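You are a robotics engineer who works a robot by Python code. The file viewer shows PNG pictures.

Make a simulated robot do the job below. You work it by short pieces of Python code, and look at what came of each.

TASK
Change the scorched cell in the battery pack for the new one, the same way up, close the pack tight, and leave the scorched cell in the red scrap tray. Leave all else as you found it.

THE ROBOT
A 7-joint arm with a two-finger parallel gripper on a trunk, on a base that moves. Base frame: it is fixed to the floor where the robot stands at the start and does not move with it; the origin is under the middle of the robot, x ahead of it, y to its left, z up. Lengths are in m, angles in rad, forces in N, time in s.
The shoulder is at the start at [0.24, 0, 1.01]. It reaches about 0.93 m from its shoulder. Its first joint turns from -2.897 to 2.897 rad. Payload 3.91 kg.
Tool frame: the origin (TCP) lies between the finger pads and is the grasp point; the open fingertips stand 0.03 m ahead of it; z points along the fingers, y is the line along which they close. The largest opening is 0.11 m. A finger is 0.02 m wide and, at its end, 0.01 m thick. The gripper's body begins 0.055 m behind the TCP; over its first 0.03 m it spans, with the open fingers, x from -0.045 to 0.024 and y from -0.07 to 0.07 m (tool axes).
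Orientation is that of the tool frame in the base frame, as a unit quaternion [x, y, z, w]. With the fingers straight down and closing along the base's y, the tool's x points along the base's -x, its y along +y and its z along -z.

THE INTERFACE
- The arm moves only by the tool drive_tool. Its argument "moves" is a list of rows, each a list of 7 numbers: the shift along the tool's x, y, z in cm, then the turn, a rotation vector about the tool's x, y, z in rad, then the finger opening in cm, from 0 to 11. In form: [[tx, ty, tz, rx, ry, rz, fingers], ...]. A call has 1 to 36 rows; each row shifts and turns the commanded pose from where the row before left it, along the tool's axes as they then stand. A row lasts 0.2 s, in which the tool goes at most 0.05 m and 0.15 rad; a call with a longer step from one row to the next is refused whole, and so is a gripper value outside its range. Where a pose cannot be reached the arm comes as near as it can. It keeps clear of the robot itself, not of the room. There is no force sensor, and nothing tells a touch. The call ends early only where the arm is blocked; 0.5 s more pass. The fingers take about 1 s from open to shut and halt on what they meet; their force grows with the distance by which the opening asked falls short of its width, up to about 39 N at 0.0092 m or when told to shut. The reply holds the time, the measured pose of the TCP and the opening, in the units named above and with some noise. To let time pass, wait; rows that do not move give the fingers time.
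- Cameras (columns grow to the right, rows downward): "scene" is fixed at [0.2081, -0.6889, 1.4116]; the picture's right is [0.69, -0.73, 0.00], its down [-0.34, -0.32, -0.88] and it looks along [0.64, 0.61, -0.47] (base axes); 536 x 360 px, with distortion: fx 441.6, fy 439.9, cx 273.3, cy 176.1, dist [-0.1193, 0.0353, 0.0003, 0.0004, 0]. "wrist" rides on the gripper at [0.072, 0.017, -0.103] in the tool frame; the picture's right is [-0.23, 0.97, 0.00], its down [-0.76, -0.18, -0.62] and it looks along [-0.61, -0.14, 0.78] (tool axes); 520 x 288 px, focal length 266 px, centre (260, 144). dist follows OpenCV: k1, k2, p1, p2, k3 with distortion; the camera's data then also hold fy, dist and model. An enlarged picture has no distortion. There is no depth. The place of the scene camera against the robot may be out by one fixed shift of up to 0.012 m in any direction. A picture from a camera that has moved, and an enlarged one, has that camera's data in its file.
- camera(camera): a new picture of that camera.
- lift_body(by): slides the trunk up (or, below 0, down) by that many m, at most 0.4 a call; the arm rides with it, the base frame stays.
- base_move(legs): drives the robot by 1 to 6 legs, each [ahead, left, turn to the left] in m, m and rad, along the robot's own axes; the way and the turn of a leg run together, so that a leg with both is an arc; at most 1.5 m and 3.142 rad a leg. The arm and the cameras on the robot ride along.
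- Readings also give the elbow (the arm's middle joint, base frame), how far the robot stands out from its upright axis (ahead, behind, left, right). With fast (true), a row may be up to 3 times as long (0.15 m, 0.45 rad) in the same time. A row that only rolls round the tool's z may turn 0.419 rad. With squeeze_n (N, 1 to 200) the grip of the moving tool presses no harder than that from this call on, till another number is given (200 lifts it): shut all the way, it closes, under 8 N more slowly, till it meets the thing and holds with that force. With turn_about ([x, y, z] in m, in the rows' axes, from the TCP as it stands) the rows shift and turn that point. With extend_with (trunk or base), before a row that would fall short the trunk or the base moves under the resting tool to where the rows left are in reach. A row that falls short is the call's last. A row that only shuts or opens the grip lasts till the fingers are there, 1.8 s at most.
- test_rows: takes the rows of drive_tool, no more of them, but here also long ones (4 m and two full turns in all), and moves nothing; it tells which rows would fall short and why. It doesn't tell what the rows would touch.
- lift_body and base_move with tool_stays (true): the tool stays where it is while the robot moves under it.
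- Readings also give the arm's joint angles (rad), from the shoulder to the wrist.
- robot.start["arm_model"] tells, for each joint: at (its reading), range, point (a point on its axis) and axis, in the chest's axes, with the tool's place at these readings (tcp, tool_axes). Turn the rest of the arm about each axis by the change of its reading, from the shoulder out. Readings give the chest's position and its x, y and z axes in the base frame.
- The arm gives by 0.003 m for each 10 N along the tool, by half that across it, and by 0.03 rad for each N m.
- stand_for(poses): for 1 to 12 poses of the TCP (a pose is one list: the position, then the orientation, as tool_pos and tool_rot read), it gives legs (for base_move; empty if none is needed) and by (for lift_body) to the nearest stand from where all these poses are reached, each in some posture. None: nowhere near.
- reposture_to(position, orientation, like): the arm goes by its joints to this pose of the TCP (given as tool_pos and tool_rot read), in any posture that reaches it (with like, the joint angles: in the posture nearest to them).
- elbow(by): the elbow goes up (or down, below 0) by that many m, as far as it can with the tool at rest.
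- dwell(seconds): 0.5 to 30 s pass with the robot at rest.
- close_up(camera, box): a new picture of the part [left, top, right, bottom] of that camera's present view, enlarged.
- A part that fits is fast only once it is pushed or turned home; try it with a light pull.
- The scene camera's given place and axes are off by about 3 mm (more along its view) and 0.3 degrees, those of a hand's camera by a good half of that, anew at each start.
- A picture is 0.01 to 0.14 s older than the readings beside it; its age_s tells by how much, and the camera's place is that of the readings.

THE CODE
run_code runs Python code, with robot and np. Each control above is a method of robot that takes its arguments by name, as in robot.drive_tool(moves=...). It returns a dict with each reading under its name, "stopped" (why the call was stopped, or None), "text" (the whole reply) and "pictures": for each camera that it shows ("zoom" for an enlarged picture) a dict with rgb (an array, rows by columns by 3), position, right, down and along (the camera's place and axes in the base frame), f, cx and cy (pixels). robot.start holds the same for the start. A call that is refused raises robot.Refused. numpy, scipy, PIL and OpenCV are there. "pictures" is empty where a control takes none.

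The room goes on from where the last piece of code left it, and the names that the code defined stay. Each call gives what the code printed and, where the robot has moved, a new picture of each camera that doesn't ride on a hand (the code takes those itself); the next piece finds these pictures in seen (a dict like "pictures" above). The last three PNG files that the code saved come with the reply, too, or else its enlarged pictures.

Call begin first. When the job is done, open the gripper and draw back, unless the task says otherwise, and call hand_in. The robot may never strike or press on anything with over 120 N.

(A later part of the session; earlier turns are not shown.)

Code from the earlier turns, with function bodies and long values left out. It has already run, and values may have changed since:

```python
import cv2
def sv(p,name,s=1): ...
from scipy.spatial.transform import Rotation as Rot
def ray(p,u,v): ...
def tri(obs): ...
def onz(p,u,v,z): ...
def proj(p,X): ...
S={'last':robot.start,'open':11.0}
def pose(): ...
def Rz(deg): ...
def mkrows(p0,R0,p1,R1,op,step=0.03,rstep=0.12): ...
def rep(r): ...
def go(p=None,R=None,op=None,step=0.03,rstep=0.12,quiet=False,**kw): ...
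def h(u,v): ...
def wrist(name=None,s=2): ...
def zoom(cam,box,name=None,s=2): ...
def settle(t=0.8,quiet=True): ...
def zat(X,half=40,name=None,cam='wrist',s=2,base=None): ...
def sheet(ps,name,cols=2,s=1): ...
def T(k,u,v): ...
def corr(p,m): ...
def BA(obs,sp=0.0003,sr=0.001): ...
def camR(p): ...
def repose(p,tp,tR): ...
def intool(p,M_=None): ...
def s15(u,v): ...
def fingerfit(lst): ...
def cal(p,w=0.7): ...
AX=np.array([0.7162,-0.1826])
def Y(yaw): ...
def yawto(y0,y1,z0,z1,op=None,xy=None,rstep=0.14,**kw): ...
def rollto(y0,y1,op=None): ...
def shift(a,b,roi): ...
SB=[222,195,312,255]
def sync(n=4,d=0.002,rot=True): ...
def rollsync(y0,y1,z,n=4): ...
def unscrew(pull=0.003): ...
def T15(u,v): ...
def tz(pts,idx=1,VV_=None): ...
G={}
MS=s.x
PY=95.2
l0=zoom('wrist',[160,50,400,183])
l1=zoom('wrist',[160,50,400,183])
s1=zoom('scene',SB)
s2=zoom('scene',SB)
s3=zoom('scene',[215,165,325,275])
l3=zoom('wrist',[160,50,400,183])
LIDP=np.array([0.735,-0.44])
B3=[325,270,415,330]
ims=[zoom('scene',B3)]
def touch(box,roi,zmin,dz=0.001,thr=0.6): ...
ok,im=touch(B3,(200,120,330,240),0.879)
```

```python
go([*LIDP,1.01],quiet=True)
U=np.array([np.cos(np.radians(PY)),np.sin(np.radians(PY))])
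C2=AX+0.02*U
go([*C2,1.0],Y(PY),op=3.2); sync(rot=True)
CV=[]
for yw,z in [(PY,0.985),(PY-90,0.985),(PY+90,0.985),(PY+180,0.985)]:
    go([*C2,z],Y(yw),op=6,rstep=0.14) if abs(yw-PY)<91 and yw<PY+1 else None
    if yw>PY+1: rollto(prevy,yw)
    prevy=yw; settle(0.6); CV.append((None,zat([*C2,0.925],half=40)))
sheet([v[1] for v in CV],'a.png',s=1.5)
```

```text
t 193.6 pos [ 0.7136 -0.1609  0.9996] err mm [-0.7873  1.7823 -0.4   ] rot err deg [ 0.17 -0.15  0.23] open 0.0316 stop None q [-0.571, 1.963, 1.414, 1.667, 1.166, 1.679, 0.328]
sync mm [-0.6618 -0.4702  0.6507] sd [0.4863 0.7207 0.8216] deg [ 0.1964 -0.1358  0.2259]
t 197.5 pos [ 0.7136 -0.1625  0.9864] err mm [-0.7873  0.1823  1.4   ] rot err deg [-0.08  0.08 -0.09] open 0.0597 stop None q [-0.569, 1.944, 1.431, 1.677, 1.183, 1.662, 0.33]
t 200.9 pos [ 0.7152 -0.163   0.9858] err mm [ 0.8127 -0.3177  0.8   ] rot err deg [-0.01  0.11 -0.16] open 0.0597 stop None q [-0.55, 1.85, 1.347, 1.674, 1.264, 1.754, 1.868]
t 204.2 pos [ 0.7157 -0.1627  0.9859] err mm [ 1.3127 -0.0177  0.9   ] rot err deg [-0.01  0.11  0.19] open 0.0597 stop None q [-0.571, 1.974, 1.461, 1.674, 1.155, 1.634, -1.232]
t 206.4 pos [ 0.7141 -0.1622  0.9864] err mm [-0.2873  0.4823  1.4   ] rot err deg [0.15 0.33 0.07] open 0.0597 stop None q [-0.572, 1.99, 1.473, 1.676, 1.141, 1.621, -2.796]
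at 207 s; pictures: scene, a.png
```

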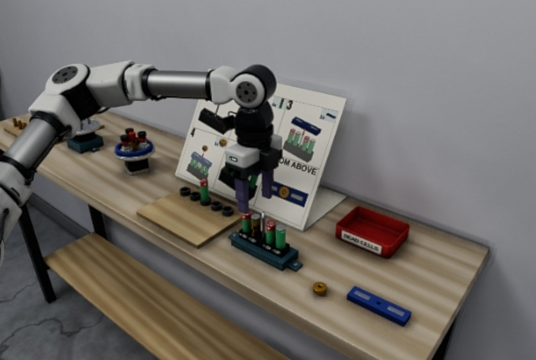

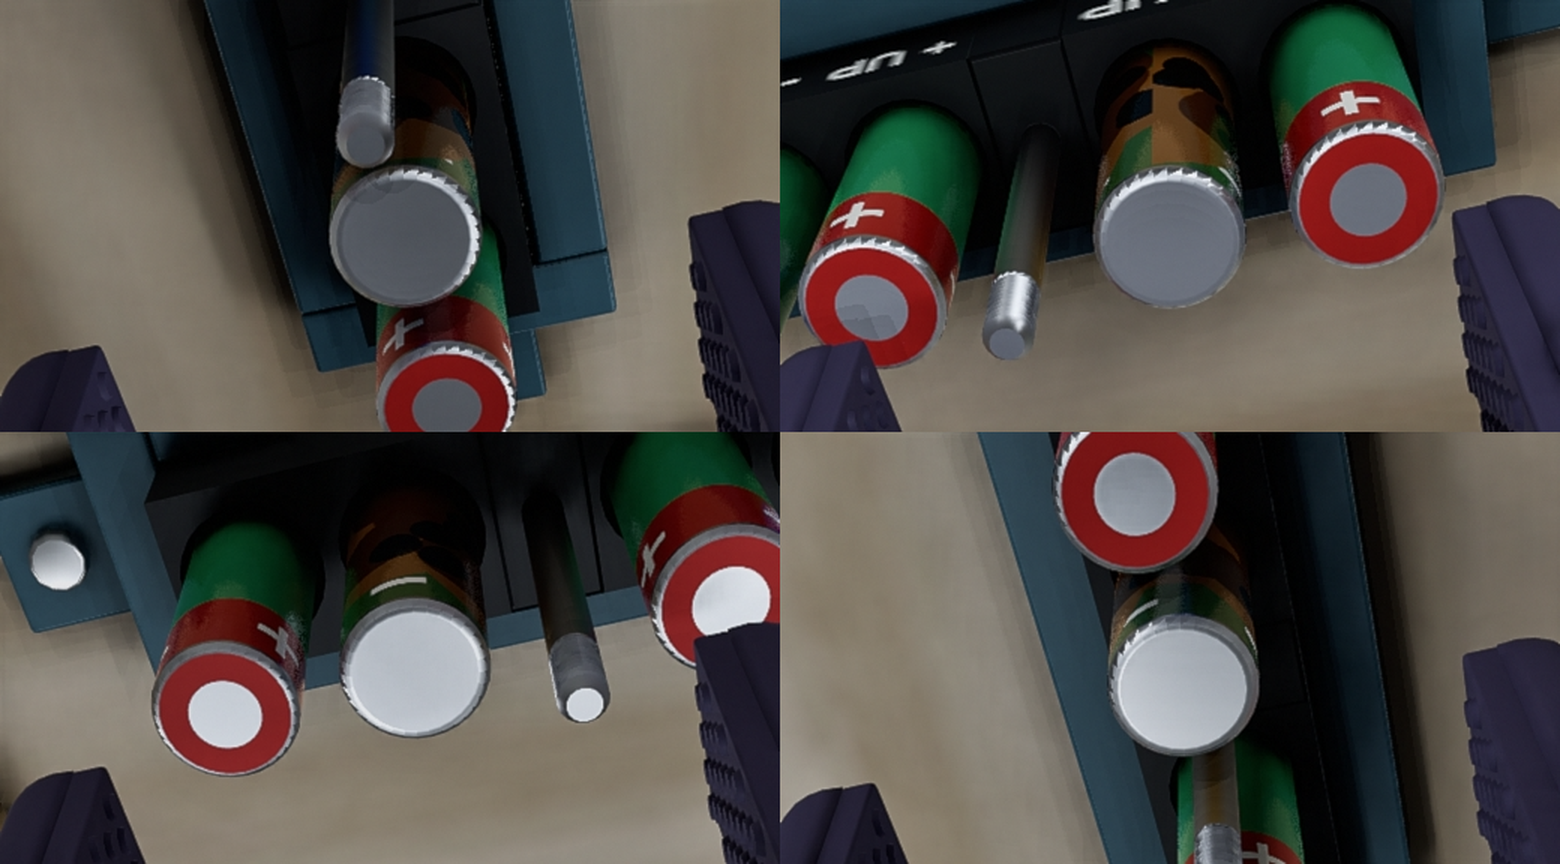

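```python
for n,pts in dict(c2=[(405,241),(1170,242),(414,673),(1183,689)],c1=[(447,407),(1368,199),(225,714),(1135,495)],c3=[(871,307),(732,601)],rod=[(365,147),(1008,345),(586,705)]).items():
    X,e=tz(pts,1,CV); G[n]=X; print(n,X,e*1000)
q=cal(CV[1][1]); z=G['c2'][2]
print('dia',np.linalg.norm(onz(q,*s15(1094-780,240),z)-onz(q,*s15(1246-780,236),z)))
```

```text
c2 [ 0.7142 -0.1633  0.9281] [0.1457 0.2417 0.1604 0.1349]
c1 [ 0.712  -0.1397  0.9281] [0.1826 0.3912 0.141  0.2568]
c3 [ 0.7177 -0.2012  0.9277] [0.1204 0.1204]
rod [ 0.7159 -0.1822  0.9453] [0.0745 0.2992 0.2395]
dia 0.018235701661246922
at 207 s; pictures: none, as the robot has not moved
```

```python
go([*C2,1.0],quiet=True); rollto(PY+180,PY,op=11)
RV=[]
go([0.745,0.0,0.99],Y(PY)); sync(rot=False)
for p_,yw in [([0.745,0.0,0.975],PY),([0.735,0.0,0.975],PY-90),([0.73,0.07,0.975],PY-90),([0.74,0.03,0.975],PY-140)]:
    go(p_,Y(yw)); settle(0.6); RV.append((None,zat([p_[0]+0.008,p_[1],0.89],half=62)))
sheet([v[1] for v in RV],'a.png',s=1.5)
```

```text
t 210.1 pos [ 0.7145 -0.1619  1.0005] err mm [0.1127 0.7823 0.5   ] rot err deg [ 0.15  0.33 -0.01] open 0.1103 stop None q [-0.543, 1.848, 1.318, 1.656, 1.262, 1.792, 0.297]
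t 211.8 pos [0.7448 0.0002 0.9929] err mm [-0.2  0.2  2.9] rot err deg [0.07 0.25 0.15] open 0.1103 stop None q [-0.867, 1.834, 1.328, 1.656, 1.278, 1.785, 0.625]
sync mm [ 0.9913 -0.2721  1.832 ] sd [0.549  0.7305 0.5789] deg [0.1572 0.2352 0.1816]
t 215.4 pos [ 0.7443 -0.0002  0.9748] err mm [-0.7 -0.2 -0.2] rot err deg [0.23 0.25 0.15] open 0.1103 stop None q [-0.871, 1.813, 1.351, 1.681, 1.3, 1.761, 0.616]
t 219.2 pos [ 0.7354 -0.0006  0.9751] err mm [ 0.4 -0.6  0.1] rot err deg [-0.01  0.23  0.07] open 0.1103 stop None q [-0.895, 1.817, 1.344, 1.719, 1.286, 1.754, 2.171]
t 220.8 pos [0.7285 0.0703 0.9759] err mm [-1.5  0.3  0.9] rot err deg [-0.12  0.22 -0.04] open 0.1103 stop None q [-1.033, 1.792, 1.323, 1.721, 1.306, 1.777, 2.307]
t 223.4 pos [0.7389 0.0319 0.9734] err mm [-1.1  1.9 -1.6] rot err deg [0.15 0.06 3.69] open 0.1103 stop None q [-0.869, 1.555, 1.14, 1.714, 1.522, 2.002, 3.007]
at 224 s; pictures: scene, a.png
```

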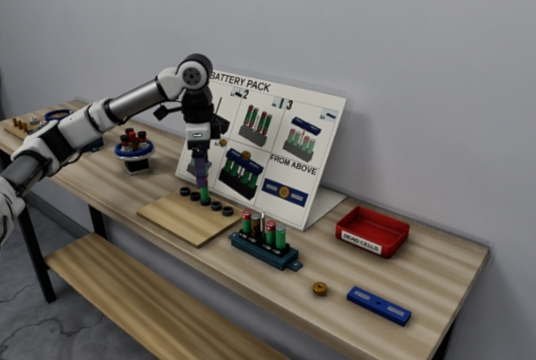

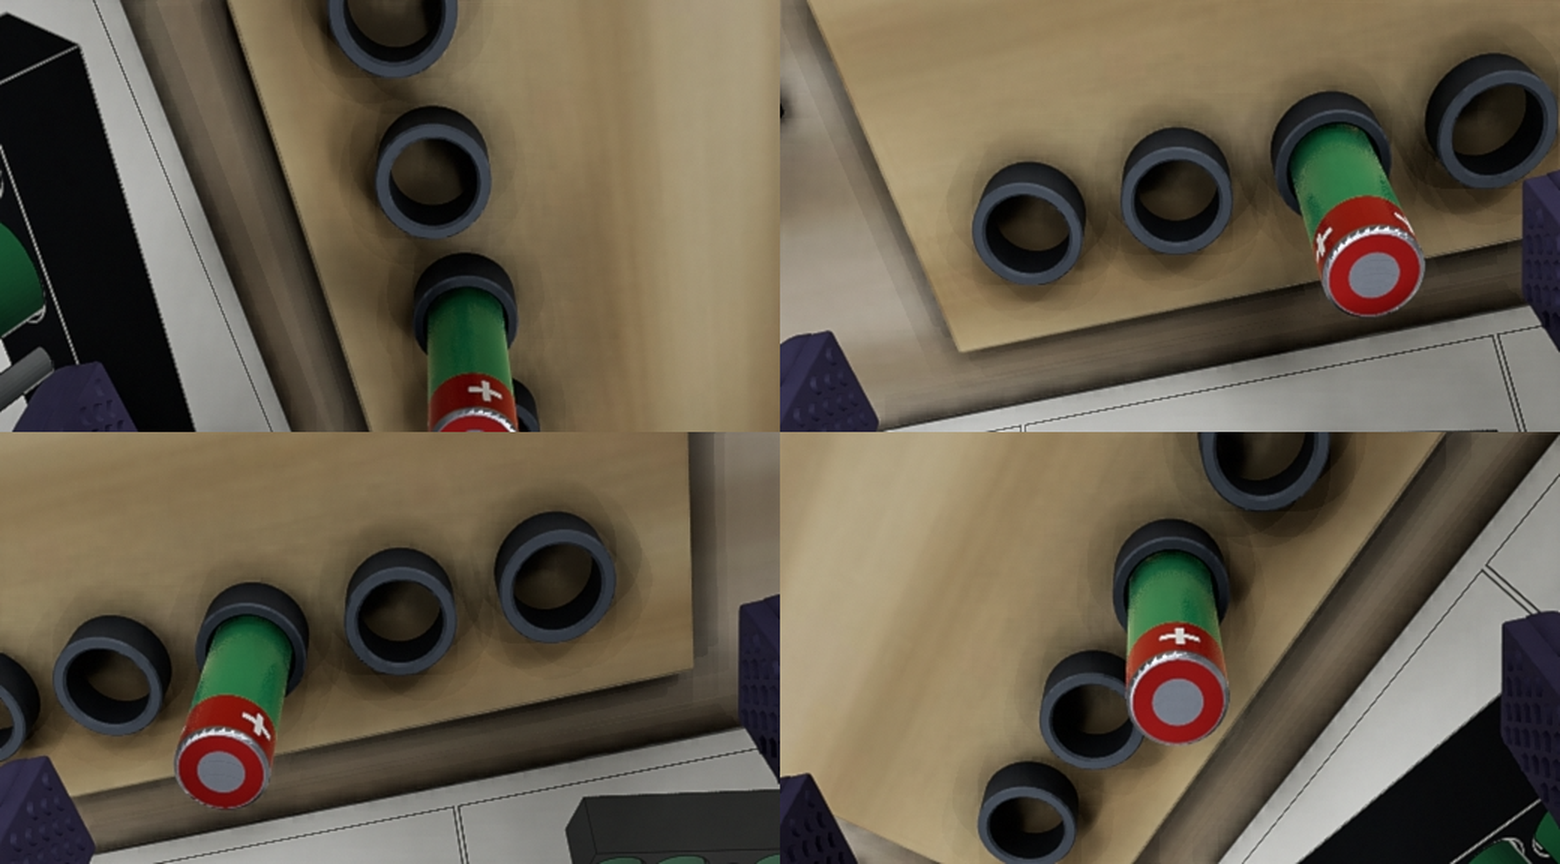

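```python
for n,pts in dict(r1=[(393,19),(1028,233)],r2=[(433,181),(1176,201),(109,685)],r4=[(1496,129),(401,620),(1091,719)],r5=[(558,586),(1027,823)],cell=[(1374,275),(221,772),(1178,702)]).items():
    X,e=tz(pts,1,RV); G[n]=X; print(n,X,e*1000)
q=cal(RV[0][1]); z=0.873
print('ID',np.linalg.norm(onz(q,*s15(390,181),z)-onz(q,*s15(478,181),z)),'OD',np.linalg.norm(onz(q,*s15(376,181),z)-onz(q,*s15(491,181),z)))
print(onz(cal(RV[1][1]),*s15(1028-780,233),0.873),onz(cal(RV[1][1]),*s15(1176-780,201),0.873))
S['cp'],S['cR']=pose()
go([0.73,0.0,1.0],Y(20)); go([*C2,1.0],Y(PY),op=3.4); sync(rot=True)
```

```text
r1 [ 0.7485 -0.0352  0.8758] [0.5722 0.5722]
r2 [ 0.7458 -0.0004  0.8736] [0.24   0.2666 0.068 ]
r4 [0.71   0.0541 0.9648] [10.9657 21.9153 17.8313]
r5 [0.684  0.0807 1.0516] [17.4301 17.4301]
cell [0.7421 0.0352 0.9284] [0.4188 0.8625 1.2052]
ID 0.019685319795779085 OD 0.025724942260745395
[ 0.7493 -0.0361  0.873 ] [ 0.7463 -0.0004  0.873 ]
t 226.3 pos [0.7281 0.0012 1.0011] err mm [-1.9  1.2  1.1] rot err deg [0.23 0.04 0.04] open 0.1103 stop None q [-0.909, 1.871, 1.342, 1.716, 1.237, 1.745, 1.922]
t 229.1 pos [ 0.7136 -0.1601  1.0029] err mm [-0.7873  2.5823  2.9   ] rot err deg [-0.32 -0.18 -0.09] open 0.05 stop None q [-0.578, 1.983, 1.426, 1.663, 1.147, 1.66, 0.346]
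sync mm [-0.6427  0.9921  1.3749] sd [0.481  0.4435 0.5146] deg [-0.2123 -0.1275  0.0012]
at 233 s; pictures: scene
```

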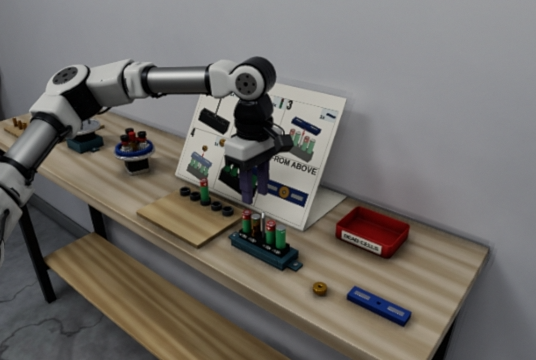

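```python
for n,pts in dict(r1=[(393,19),(1028,233),(1027,823)],r2=[(433,181),(1176,201),(109,685),(1091,719)],r4=[(1496,129),(401,620),(1264,455)]).items():
    X,e=tz(pts,1,RV); G[n]=X; print(n,X,e*1000)
C2=G['c2'][:2].copy()
go([*C2,0.965],step=0.02); settle(0.5); a=zoom('wrist',[215,65,305,115])
go([*C2,0.938],step=0.01); settle(0.5,False); b=zoom('wrist',[190,70,330,148]); c=zoom('scene',SB)
sheet([a,b,c],'a.png',s=1.5)
q=intool(b); print(proj(q,[0,0,0.938-0.928]),proj(intool(a),[0,0,0.965-0.928]))
```

```text
r1 [ 0.7483 -0.0353  0.8769] [0.6679 0.6348 0.2868]
r2 [ 0.7455 -0.0008  0.8749] [0.2813 0.4954 0.8677 1.113 ]
r4 [0.7389 0.07   0.8773] [0.9493 1.8904 2.7686]
t 233.8 pos [ 0.7134 -0.163   0.964 ] err mm [-0.7956  0.3334 -1.    ] rot err deg [0.15 0.33 0.07] open 0.0338 stop None q [-0.576, 1.941, 1.477, 1.71, 1.189, 1.613, 0.323]
t 235.2 pos [ 0.7132 -0.1629  0.9385] err mm [-0.9956  0.4334  0.5   ] rot err deg [0.15 0.17 0.07] open 0.0338 stop None q [-0.576, 1.909, 1.513, 1.738, 1.225, 1.574, 0.307]
t 235.7 pos [ 0.7134 -0.1629  0.9382] err mm [-0.7956  0.4334  0.2   ] rot err deg [0.15 0.17 0.07] open 0.0338 stop None q [-0.576, 1.909, 1.513, 1.738, 1.225, 1.574, 0.309]
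[268.653  191.8523] [271.2497 180.7545]
at 236 s; pictures: scene, a.png
```

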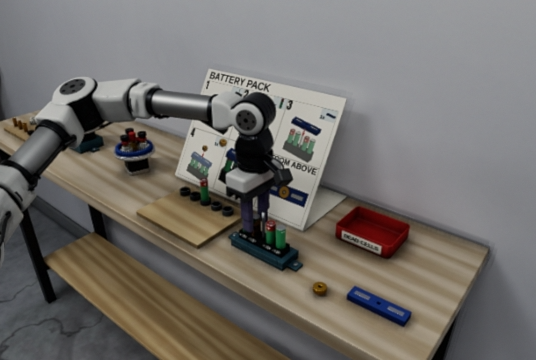

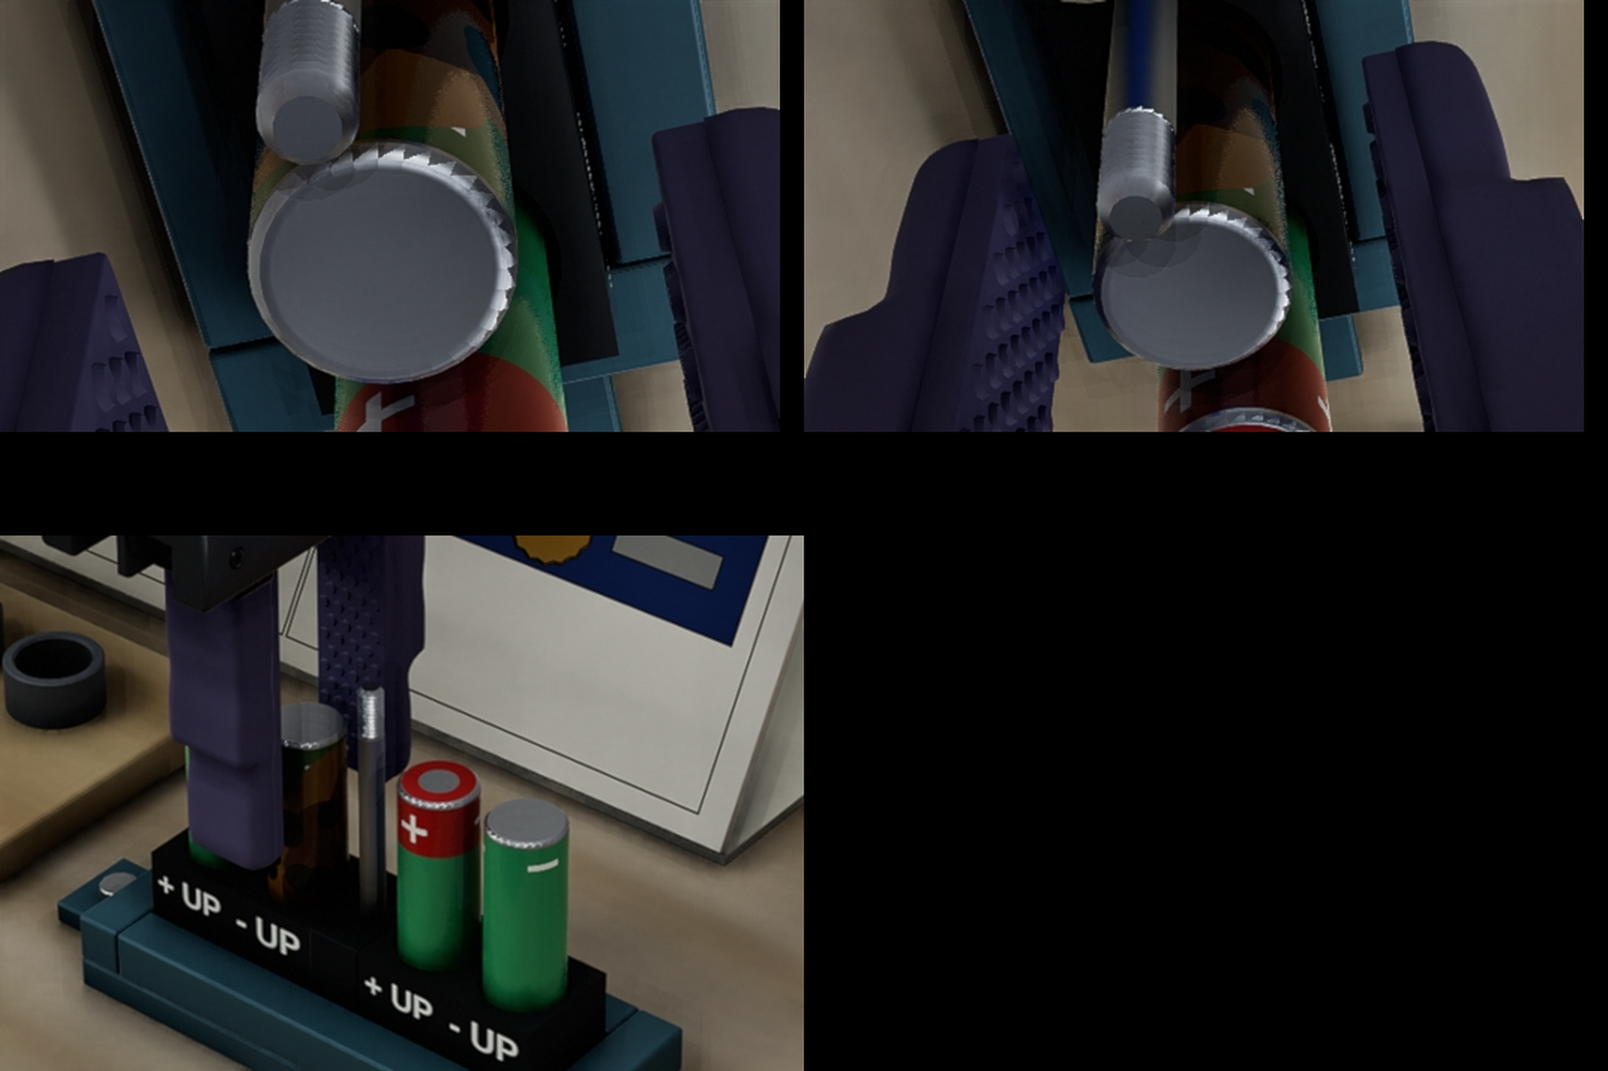

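```python
def nudge(dt):  # shift in tool axes, keeping the tally
    p=S['cp'].copy(); go(p+S['cR'].apply(dt),quiet=True); S['cp']=p
nudge([0,-0.0013,0]); settle(0.5); b0=zoom('wrist',[190,70,330,148])
go(op=0,squeeze_n=20); settle(0.5); b1=zoom('wrist',[190,70,330,148]); ref_old=zoom('wrist',[160,0,400,160])
go(S['cp']+[0,0,0.012],step=0.003); c1=zoom('scene',SB)
go(S['cp']+[0,0,0.025],step=0.005); c2=zoom('scene',SB); ref_old2=zoom('wrist',[190,0,330,148])
sheet([b0,b1,c1,c2,ref_old2],'a.png',s=1.3)
```

```text
t 238.2 pos [ 0.7147 -0.1629  0.9377] err mm [ 0.5044  0.4334 -0.3   ] rot err deg [0.15 0.17 0.07] open 0.017 stop None q [-0.576, 1.908, 1.515, 1.733, 1.227, 1.574, 0.312]
t 239.8 pos [ 0.7148 -0.1637  0.9501] err mm [ 0.6044 -0.3666  0.1   ] rot err deg [0.15 0.17 0.07] open 0.017 stop None q [-0.574, 1.922, 1.499, 1.719, 1.211, 1.592, 0.318]
t 241.3 pos [ 0.7145 -0.1637  0.9738] err mm [ 0.3044 -0.3666 -1.2   ] rot err deg [0.15 0.17 0.07] open 0.017 stop None q [-0.569, 1.951, 1.466, 1.688, 1.178, 1.628, 0.33]
at 241 s; pictures: scene, a.png
```

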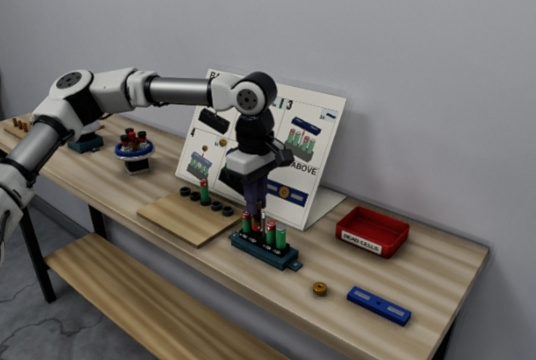

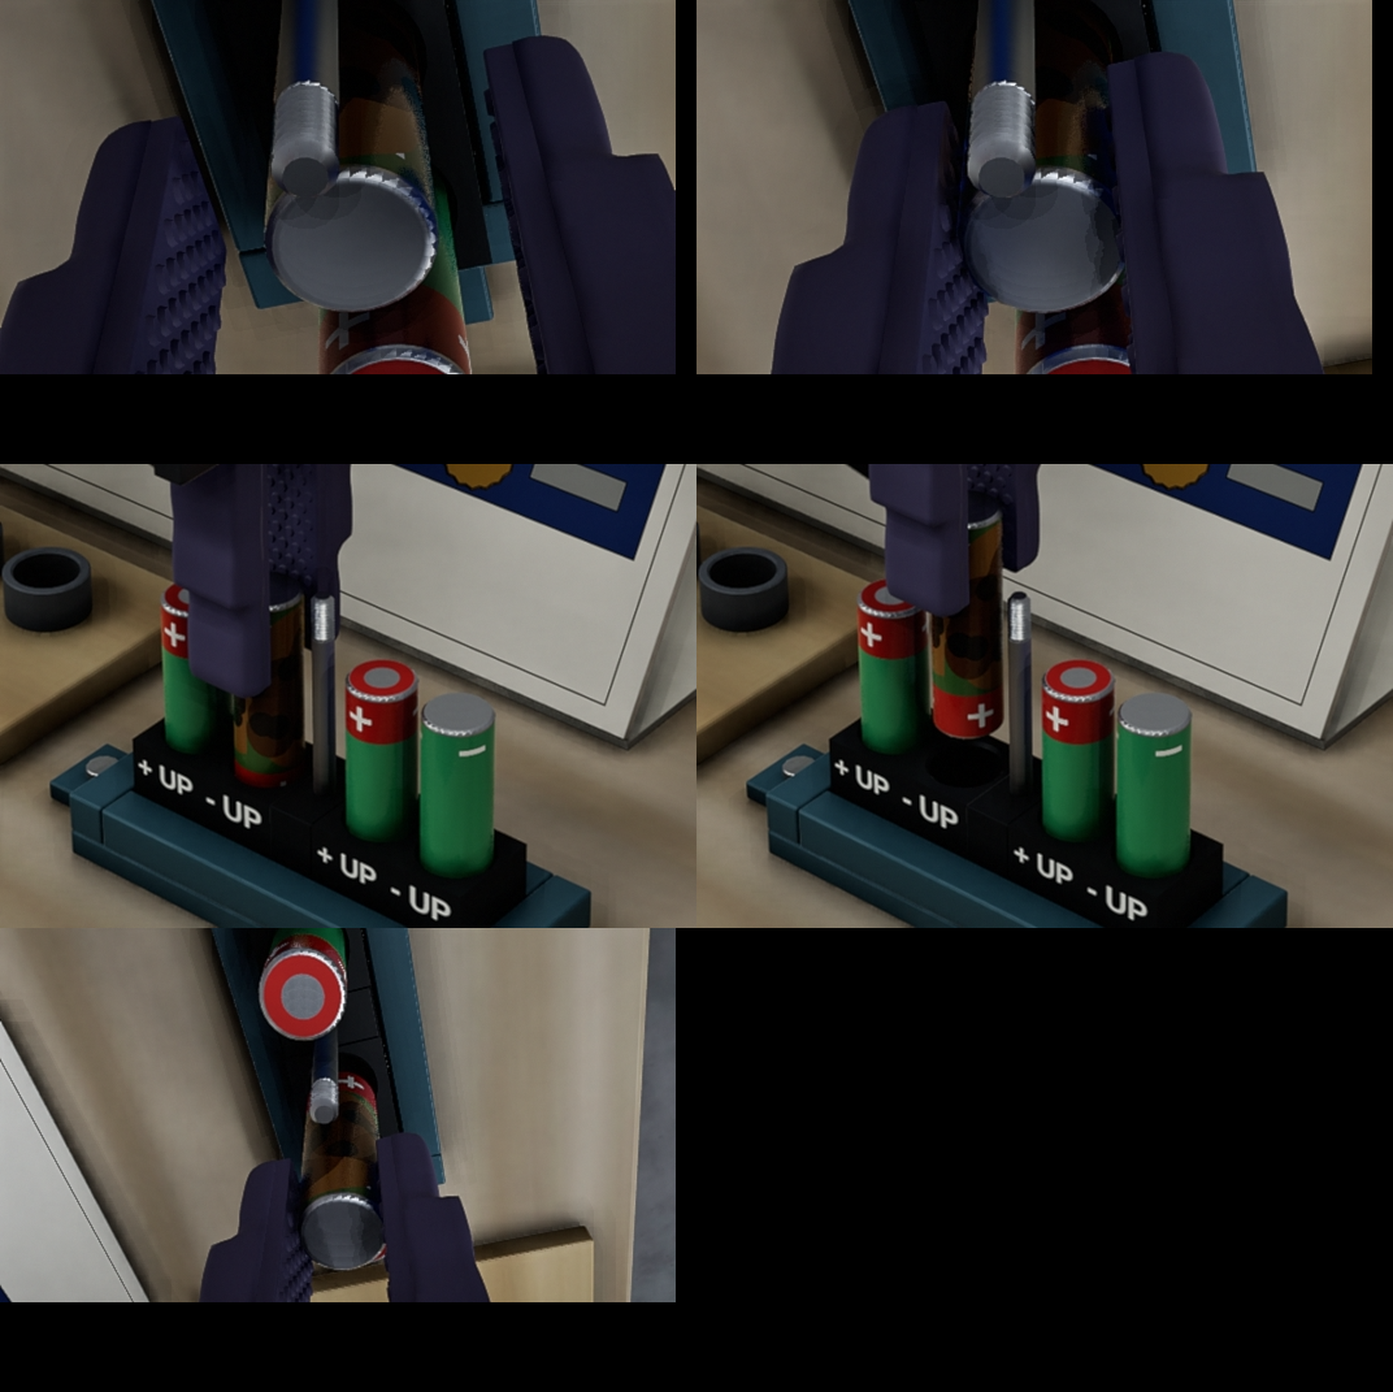

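```python
go([*C2,1.04],step=0.015); hole=zoom('scene',SB)
R1=np.array([0.749,-0.0359]); RZ=0.874
go([*R1,1.04]); go([*R1,0.975],step=0.02); sync(rot=False); go([*R1,0.952],step=0.01); settle(0.5,False)
def circ(c,r,n=(0,0,1),k=48):
    n=np.array(n,float); n/=np.linalg.norm(n); a=np.cross(n,[1,0.1,0.2]); a/=np.linalg.norm(a); b=np.cross(n,a)
    t=np.linspace(0,2*np.pi,k,endpoint=False); return np.array(c)+r*(np.outer(np.cos(t),a)+np.outer(np.sin(t),b))
def ov(p,items,s=2,gain=1.0):
    im=cv2.resize(p['rgb'],None,fx=s,fy=s,interpolation=cv2.INTER_CUBIC)
    if gain!=1: im=(255*(im/255.)**(1/gain)).astype(np.uint8)
    for q,pts,col in items:
        for X in pts:
            u,v=(proj(q,X)+0.5)*s-0.5; cv2.circle(im,(int(round(u*16)),int(round(v*16))),16,col,-1,cv2.LINE_AA,4)
    return im
a=zat([*R1,0.885],half=26); b=zat([*R1,0.885],half=30,cam='scene',base=corr(seen['scene'],MS))
tp=S['cp']
ia=ov(a,[(cal(a),circ([*R1,RZ],0.0129),(255,255,0)),(intool(a),circ([0,0,0.075],0.00915),(0,255,255))],gain=1.4)
ib=ov(b,[(corr(b,MS),circ([*R1,RZ],0.0129),(255,255,0)),(corr(b,MS),circ(tp-[0,0,0.075],0.00915),(0,255,255))],gain=1.4)
sheet([ia,ib],'a.png',cols=1); sv({'rgb':ov(hole,[],gain=1.8)},'b.png')
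```

```text
t 242.6 pos [ 0.7146 -0.1631  1.039 ] err mm [ 0.4044  0.2334 -1.    ] rot err deg [0.15 0.33 0.07] open 0.017 stop None q [-0.553, 2.026, 1.391, 1.585, 1.103, 1.73, 0.368]
t 244.1 pos [ 0.7493 -0.0348  1.04  ] err mm [0.3 1.1 0. ] rot err deg [0.15 0.17 0.07] open 0.017 stop None q [-0.787, 1.977, 1.356, 1.557, 1.157, 1.778, 0.623]
t 245.4 pos [ 0.7489 -0.0363  0.9738] err mm [-0.1 -0.4 -1.2] rot err deg [0.15 0.17 0.07] open 0.017 stop None q [-0.805, 1.895, 1.429, 1.656, 1.232, 1.682, 0.586]
sync mm [ 1.1772  0.0925 -0.5962] sd [0.6895 0.6472 0.947 ] deg [0.1462 0.2449 0.0055]
t 249.9 pos [ 0.7481 -0.0364  0.9529] err mm [-0.9 -0.5  0.9] rot err deg [0.15 0.17 0.07] open 0.017 stop None q [-0.81, 1.869, 1.456, 1.686, 1.258, 1.651, 0.574]
t 250.4 pos [ 0.7481 -0.0365  0.9524] err mm [-0.9 -0.6  0.4] rot err deg [0.15 0.17 0.07] open 0.017 stop None q [-0.81, 1.869, 1.457, 1.688, 1.258, 1.649, 0.574]
at 250 s; pictures: scene, a.png, b.png
```

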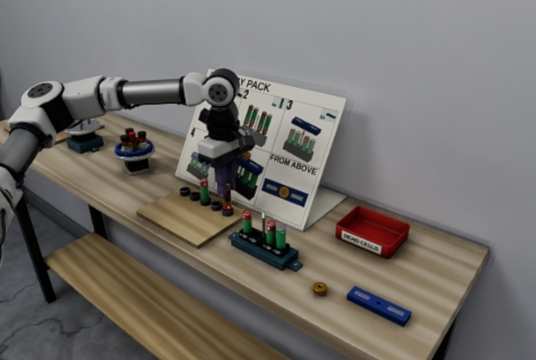

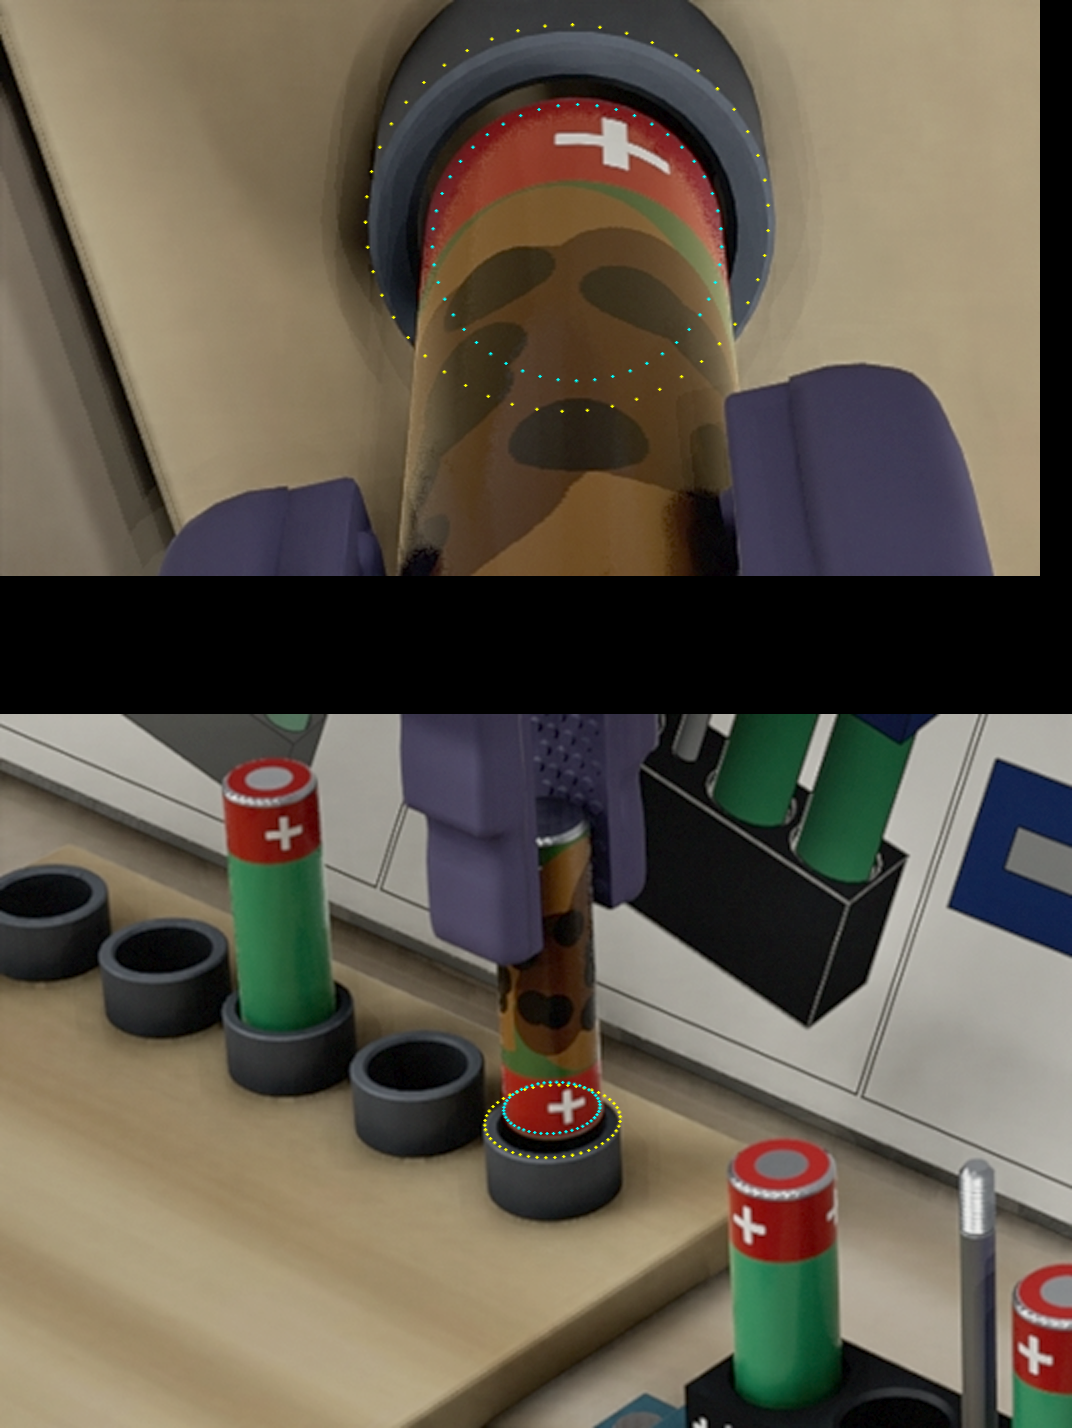

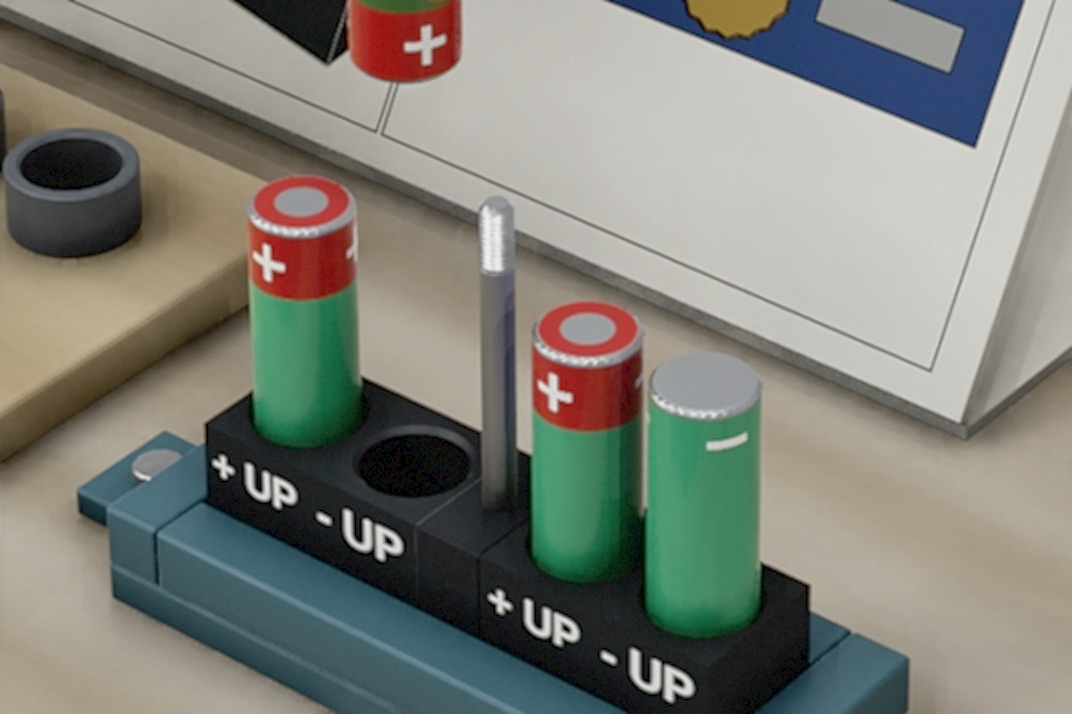

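```python
go([R1[0],R1[1]+0.0004,0.946],step=0.002); B4=[182,175,272,235]; a=zoom('scene',B4); aw=zat([*R1,0.885],half=26)
sheet([a,aw],'a.png',s=1.3)
```

```text
t 251.6 pos [ 0.7481 -0.0344  0.9462] err mm [-0.9  1.1  0.2] rot err deg [0.15 0.17 0.07] open 0.017 stop None q [-0.812, 1.862, 1.464, 1.693, 1.267, 1.642, 0.574]
at 252 s; pictures: scene, a.png
```

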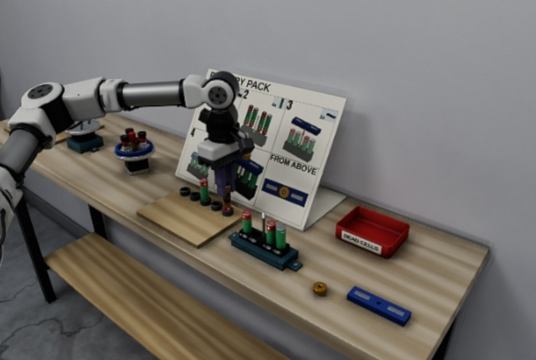

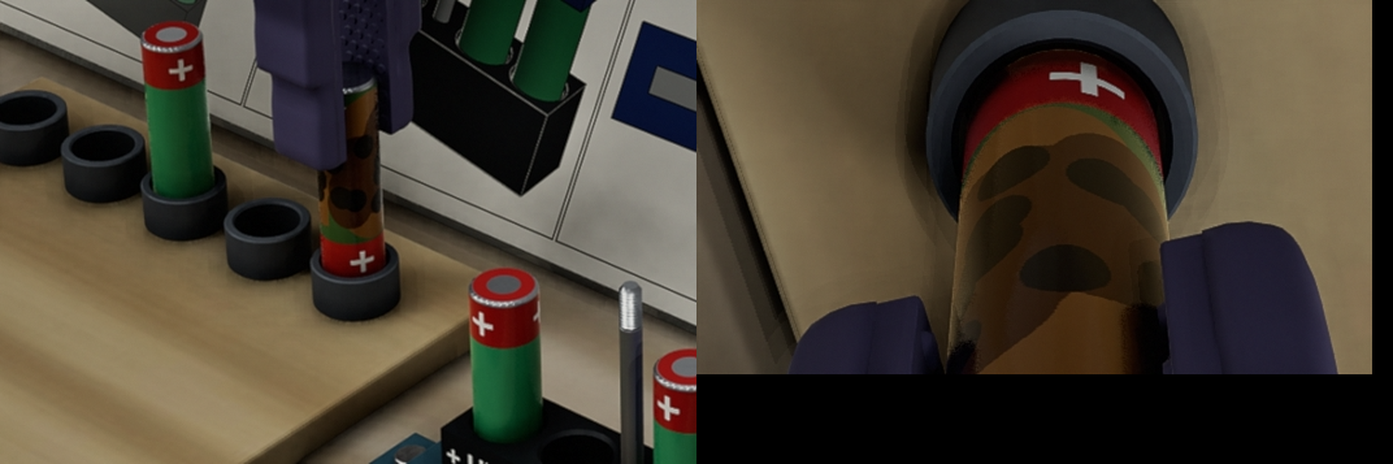

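```python
go([S['cp'][0],S['cp'][1],0.938],step=0.002)
ok,im=touch(B4,(205,40,300,175),0.932); print(ok)
go(S['cp']+[0,0,0.0007],quiet=True); go(op=4.0); go([*R1,1.01],step=0.015); a=zoom('scene',B4); sheet([im,a],'a.png')
def TP(az,tilt):
    # az: heading (deg) toward which the camera side (tool +x) points; tilt>0: fingers swing toward az (camera on top)
    return Y(az+180)*Rot.from_euler('y',tilt,degrees=True)
R=TP(5,60); print(R.as_matrix())
def test(seq,p0=None,R0=None):
    p=S['cp'] if p0 is None else p0; R=S['cR'] if R0 is None else R0; rows=[]
    for p1,R1 in seq:
        p1=np.array(p1,float); rows+=mkrows(p,R,p1,R1,S['open'],step=0.5,rstep=0.9); p,R=p1,R1
    r=robot.test_rows(moves=rows); print(len(rows),r['text']); return r
test([([0.72,0.035,1.02],Y(185)),([0.72,0.035,1.0],TP(5,60)),([0.735,0.035,0.925],TP(5,60))])
```

```text
t 252.6 pos [ 0.7478 -0.0338  0.9383] err mm [-1.2  1.7  0.3] rot err deg [0.15 0.17 0.07] open 0.017 stop None q [-0.815, 1.852, 1.475, 1.702, 1.278, 1.63, 0.571]
0.937 [0.7485, -0.0348, 0.937] (-0.61, 1.72, 0.95)
0.936 [0.7486, -0.0341, 0.9358] (0.31, 2.73, 0.95)
0.935 [0.7485, -0.0365, 0.935] (1.93, 0.87, 0.99)
0.934 [0.7484, -0.0365, 0.9348] (0.76, 0.44, 0.99)
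True
t 255.6 pos [ 0.7501 -0.0365  0.9348] err mm [ 1.1 -1.   0.1] rot err deg [0.15 0.17 0.07] open 0.0404 stop None q [-0.813, 1.848, 1.48, 1.703, 1.283, 1.627, 0.569]
t 257.2 pos [ 0.749  -0.0349  1.0111] err mm [0.  1.  1.1] rot err deg [0.15 0.17 0.07] open 0.0404 stop None q [-0.798, 1.941, 1.386, 1.602, 1.189, 1.737, 0.609]
[[ 0.4981  0.0872  0.8627]
 [ 0.0436 -0.9962  0.0755]
 [ 0.866   0.     -0.5   ]]
5 every row is in reach
at 257 s; pictures: scene, a.png
```

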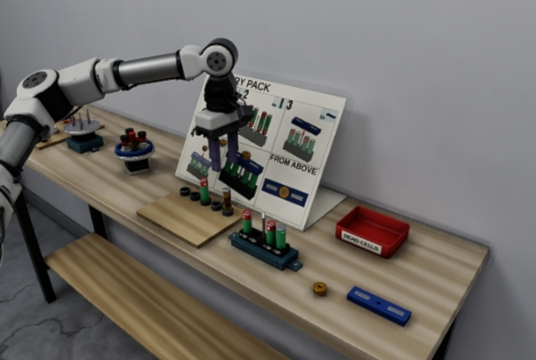

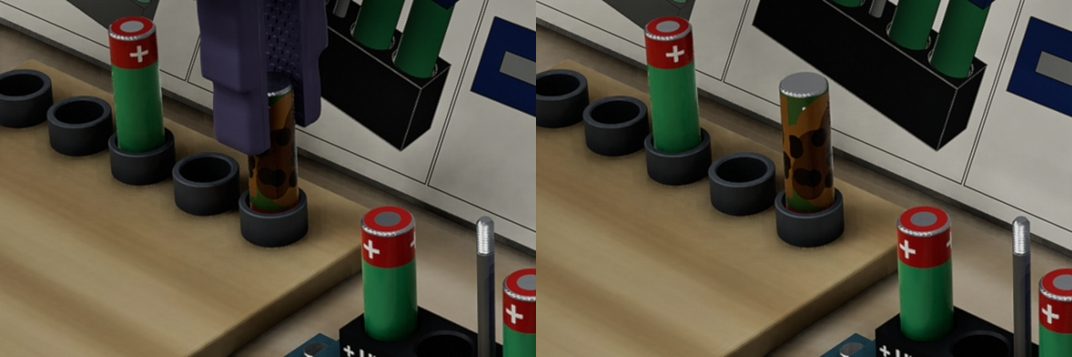

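```python
NC=np.array([0.7418,0.0350]); AZ1=-10
def dirv(az): return np.array([np.cos(np.radians(az)),np.sin(np.radians(az)),0])
G1=np.array([*NC,0.9176])-0.0237*dirv(AZ1); R1t=TP(AZ1,60); print(G1)
LAY=np.array([0.665,0.065])
test([([0.70,0.04,1.02],TP(AZ1,0)),([0.70,0.04,1.0],R1t),(G1,R1t),(G1+[0,0,0.08],R1t),([*LAY,1.0],TP(-85,0)),([*LAY,0.893],TP(-85,-30)),([*LAY,0.893],TP(-85,35)),([*LAY,1.0],TP(-85,35)),([*LAY,1.0],TP(-175,0)),([0.71,0.035,1.0],TP(-175,-55)),([0.718,0.035,0.92],TP(-175,-55))])
go([0.70,0.04,1.02],TP(AZ1,0),op=4.0)
go([0.70,0.04,1.02],TP(AZ1,30)); print(S['last']['elbow'])
go([0.70,0.04,1.01],R1t); print(S['last']['text'])
```

```text
[0.7185 0.0391 0.9176]
17 every row is in reach
t 259.8 pos [0.6999 0.042  1.0205] err mm [-0.1  2.   0.5] rot err deg [ 0.1  -0.12  0.24] open 0.0404 stop None q [-1.07, 1.988, 1.335, 1.775, 1.112, 1.698, -0.614]
t 261.3 pos [0.6998 0.0396 1.0211] err mm [-0.2 -0.4  1.1] rot err deg [ 0.24  0.2  -0.15] open 0.0404 stop None q [-1.288, 1.834, 1.162, 2.131, 1.482, 1.381, -0.761]
[0.3669, 0.3195, 1.1169]
t 262.7 pos [0.7005 0.0405 1.0109] err mm [0.5 0.5 0.9] rot err deg [ 0.24  0.   -0.06] open 0.0404 stop None q [-1.461, 1.611, 1.225, 2.447, 2.101, 1.082, -0.983]
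t: 262.7
tool_pos: [0.7005, 0.0405, 1.0109]
tool_rot: [0.863, -0.077, 0.498, 0.042]
opening: 0.0404
joint angles: [-1.461, 1.611, 1.225, 2.447, 2.101, 1.082, -0.983]
elbow: [0.3095, 0.353, 1.0374]
joints allow a turn about the tool's z of: [1.222, -2.793]
trunk travel left (down, up): [-0.526, 0.157]
robot x, y, heading: [0.0001, -0.0011, 0.005]
stands out: [0.735, 0.34, 0.419, 0.34]
chest position: [0.1396, 0.0001, 1.0102]
chest axes: [[1.0, 0.0, 0.0], [0.0, 1.0, 0.0], [0.0, 0.0, 1.0]]
at 263 s; pictures: scene
```

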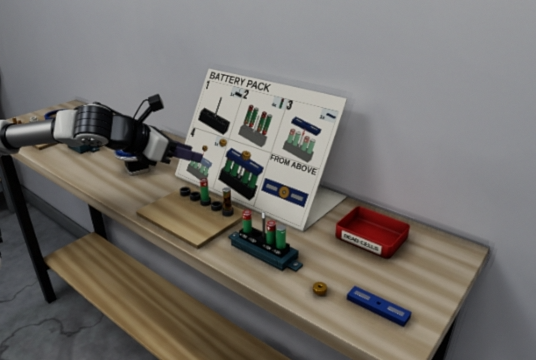

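```python
pre=G1-R1t.apply([0,0,0.04])
go(pre,step=0.02); sync(rot=False); settle(0.5,False); print(S['last']['elbow'])
def cellpts(c,d,L=0.065,r=0.00915):
    d=np.array(d,float); return np.vstack([circ(c,r,d,32),circ(np.array(c)+L*d,r,d,32)])
a=zoom('wrist',[160,50,360,200]); 
ia=ov(a,[(cal(a),cellpts([*NC,0.9255],[0,0,-1]),(255,255,0))])
go(G1,step=0.01); settle(0.5,False)
b=zoom('wrist',[160,50,360,200]); ib=ov(b,[(cal(b),cellpts([*NC,0.9255],[0,0,-1]),(255,255,0))])
sheet([ia,ib],'a.png',cols=1); c=zoom('scene',[150,160,240,220],'b.png')
```

```text
t 264.0 pos [0.6826 0.0453 0.9406] err mm [-1.7453  0.1692  3.    ] rot err deg [ 0.3  -0.   -0.16] open 0.0404 stop None q [-1.529, 1.475, 1.419, 2.539, 2.327, 1.059, -0.99]
sync mm [-1.1942 -0.1332  0.0751] sd [0.5152 0.866  0.7839] deg [ 0.2787  0.0393 -0.0655]
t 267.4 pos [0.685  0.044  0.9381] err mm [ 0.6547 -1.1308  0.5   ] rot err deg [ 0.31  0.1  -0.16] open 0.0404 stop None q [-1.525, 1.468, 1.422, 2.534, 2.332, 1.061, -0.986]
[0.2907, 0.3558, 0.9766]
t 268.7 pos [0.7178 0.0389 0.9182] err mm [-0.6601 -0.2155  0.6   ] rot err deg [ 0.32  0.25 -0.16] open 0.0404 stop None q [-1.442, 1.424, 1.501, 2.447, 2.436, 1.045, -0.988]
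t 269.2 pos [0.718  0.0389 0.9183] err mm [-0.4601 -0.2155  0.7   ] rot err deg [0.3  0.1  0.09] open 0.0404 stop None q [-1.442, 1.424, 1.501, 2.447, 2.436, 1.045, -0.988]
at 269 s; pictures: scene, a.png, b.png
```

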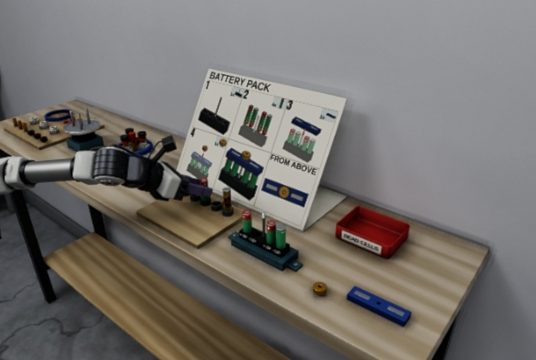

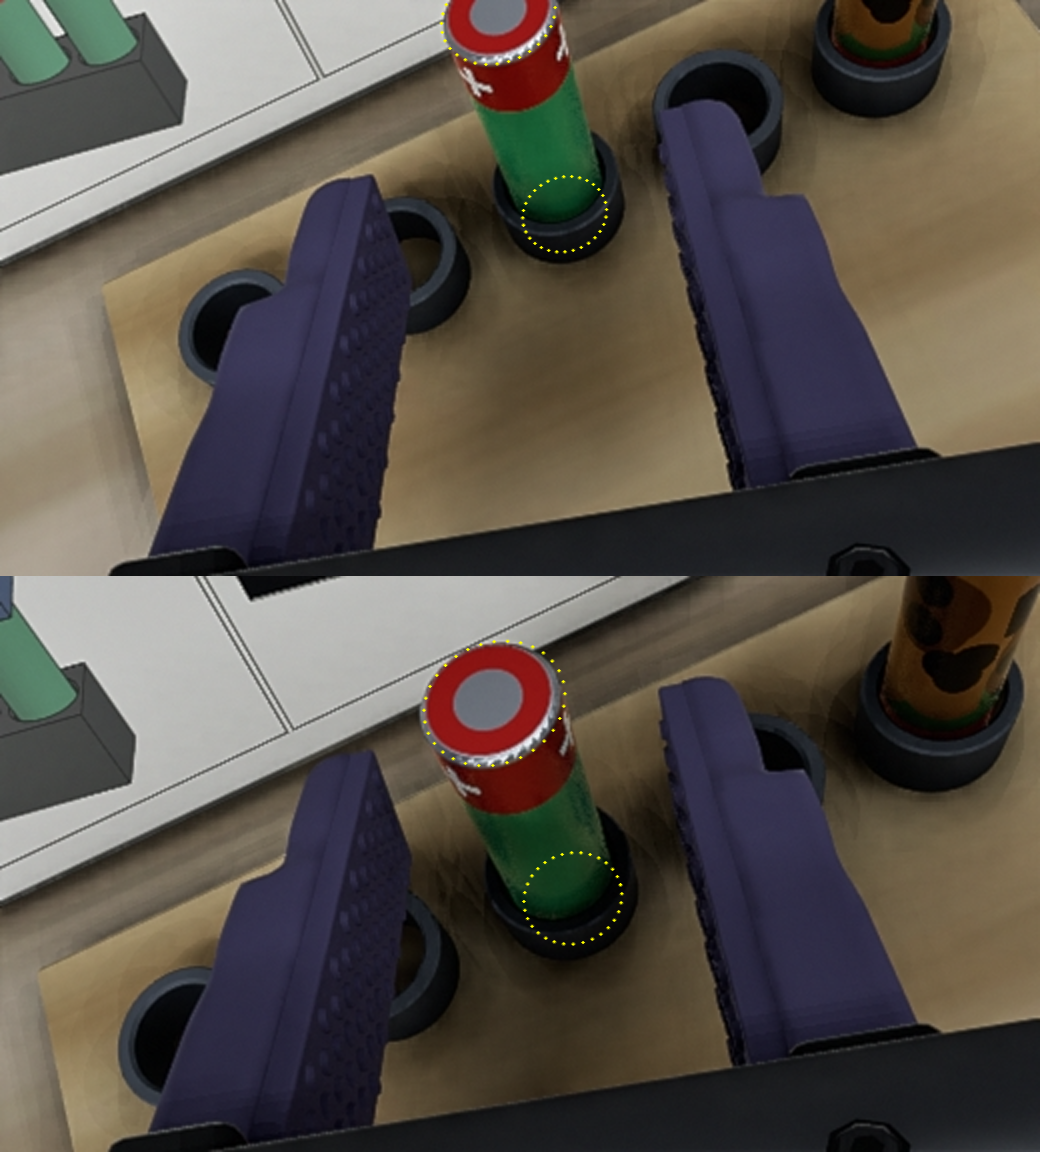

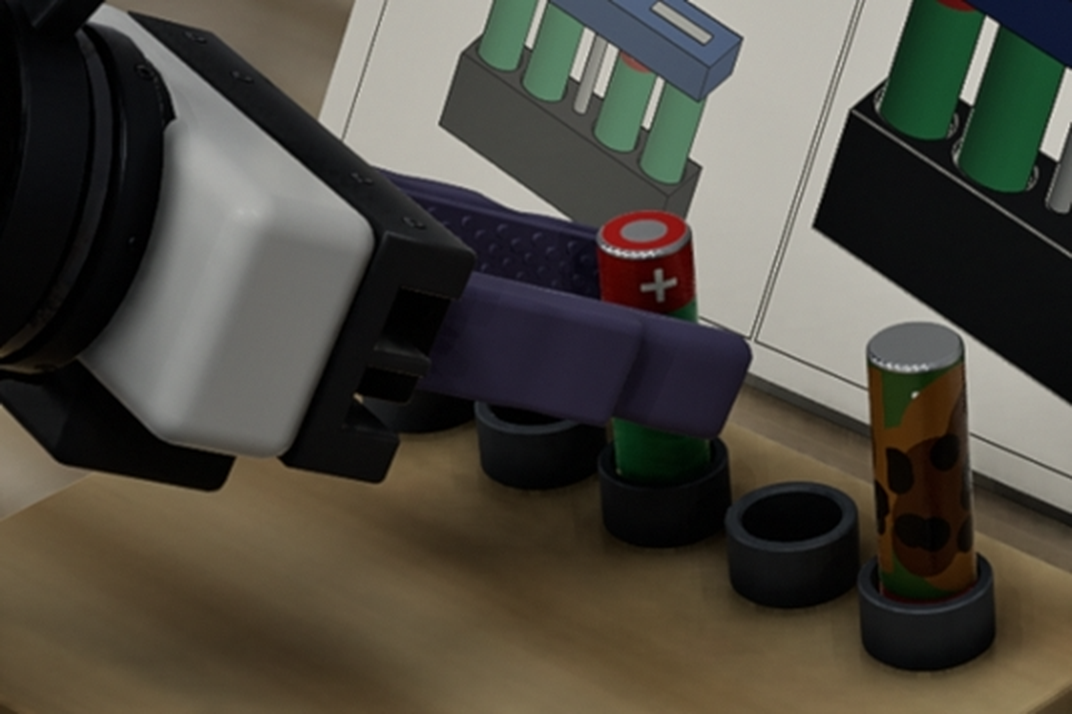

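```python
go(G1+0.0007*dirv(AZ1),quiet=True)
go(op=0,squeeze_n=25); settle(0.5)
a=zoom('wrist',[200,50,340,160])
go(S['cp']+[0,0,0.02],step=0.004); go(S['cp']+[0,0,0.03],step=0.01); settle(0.5)
b=zoom('wrist',[200,50,340,160]); c=zoom('scene',[160,145,250,205])
n_=np.array([0.5,0,0.866]); up=np.array([0.866,0,-0.5]); top=0.023*n_+(0.9255-0.9176)*up
sheet([ov(a,[(intool(a),cellpts(top,-up),(255,255,0))],s=2),ov(b,[(intool(b),cellpts(top,-up),(255,255,0))],s=2)],'a.png',cols=1); sv(c,'b.png',2)
```

```text
t 270.9 pos [0.7195 0.0389 0.9178] err mm [ 0.3506 -0.0939  0.2   ] rot err deg [ 0.21  0.11 -0.22] open 0.0171 stop None q [-1.438, 1.424, 1.501, 2.443, 2.436, 1.045, -0.988]
t 272.7 pos [0.719  0.0395 0.9384] err mm [-0.1494  0.5061  0.8   ] rot err deg [ 0.21  0.11 -0.22] open 0.0171 stop None q [-1.429, 1.454, 1.445, 2.44, 2.372, 1.059, -0.983]
t 273.7 pos [0.7197 0.0388 0.9693] err mm [ 0.5506 -0.1939  1.7   ] rot err deg [ 0.31  0.1  -0.16] open 0.0171 stop None q [-1.417, 1.501, 1.358, 2.428, 2.272, 1.082, -0.97]
at 274 s; pictures: scene, a.png, b.png
```

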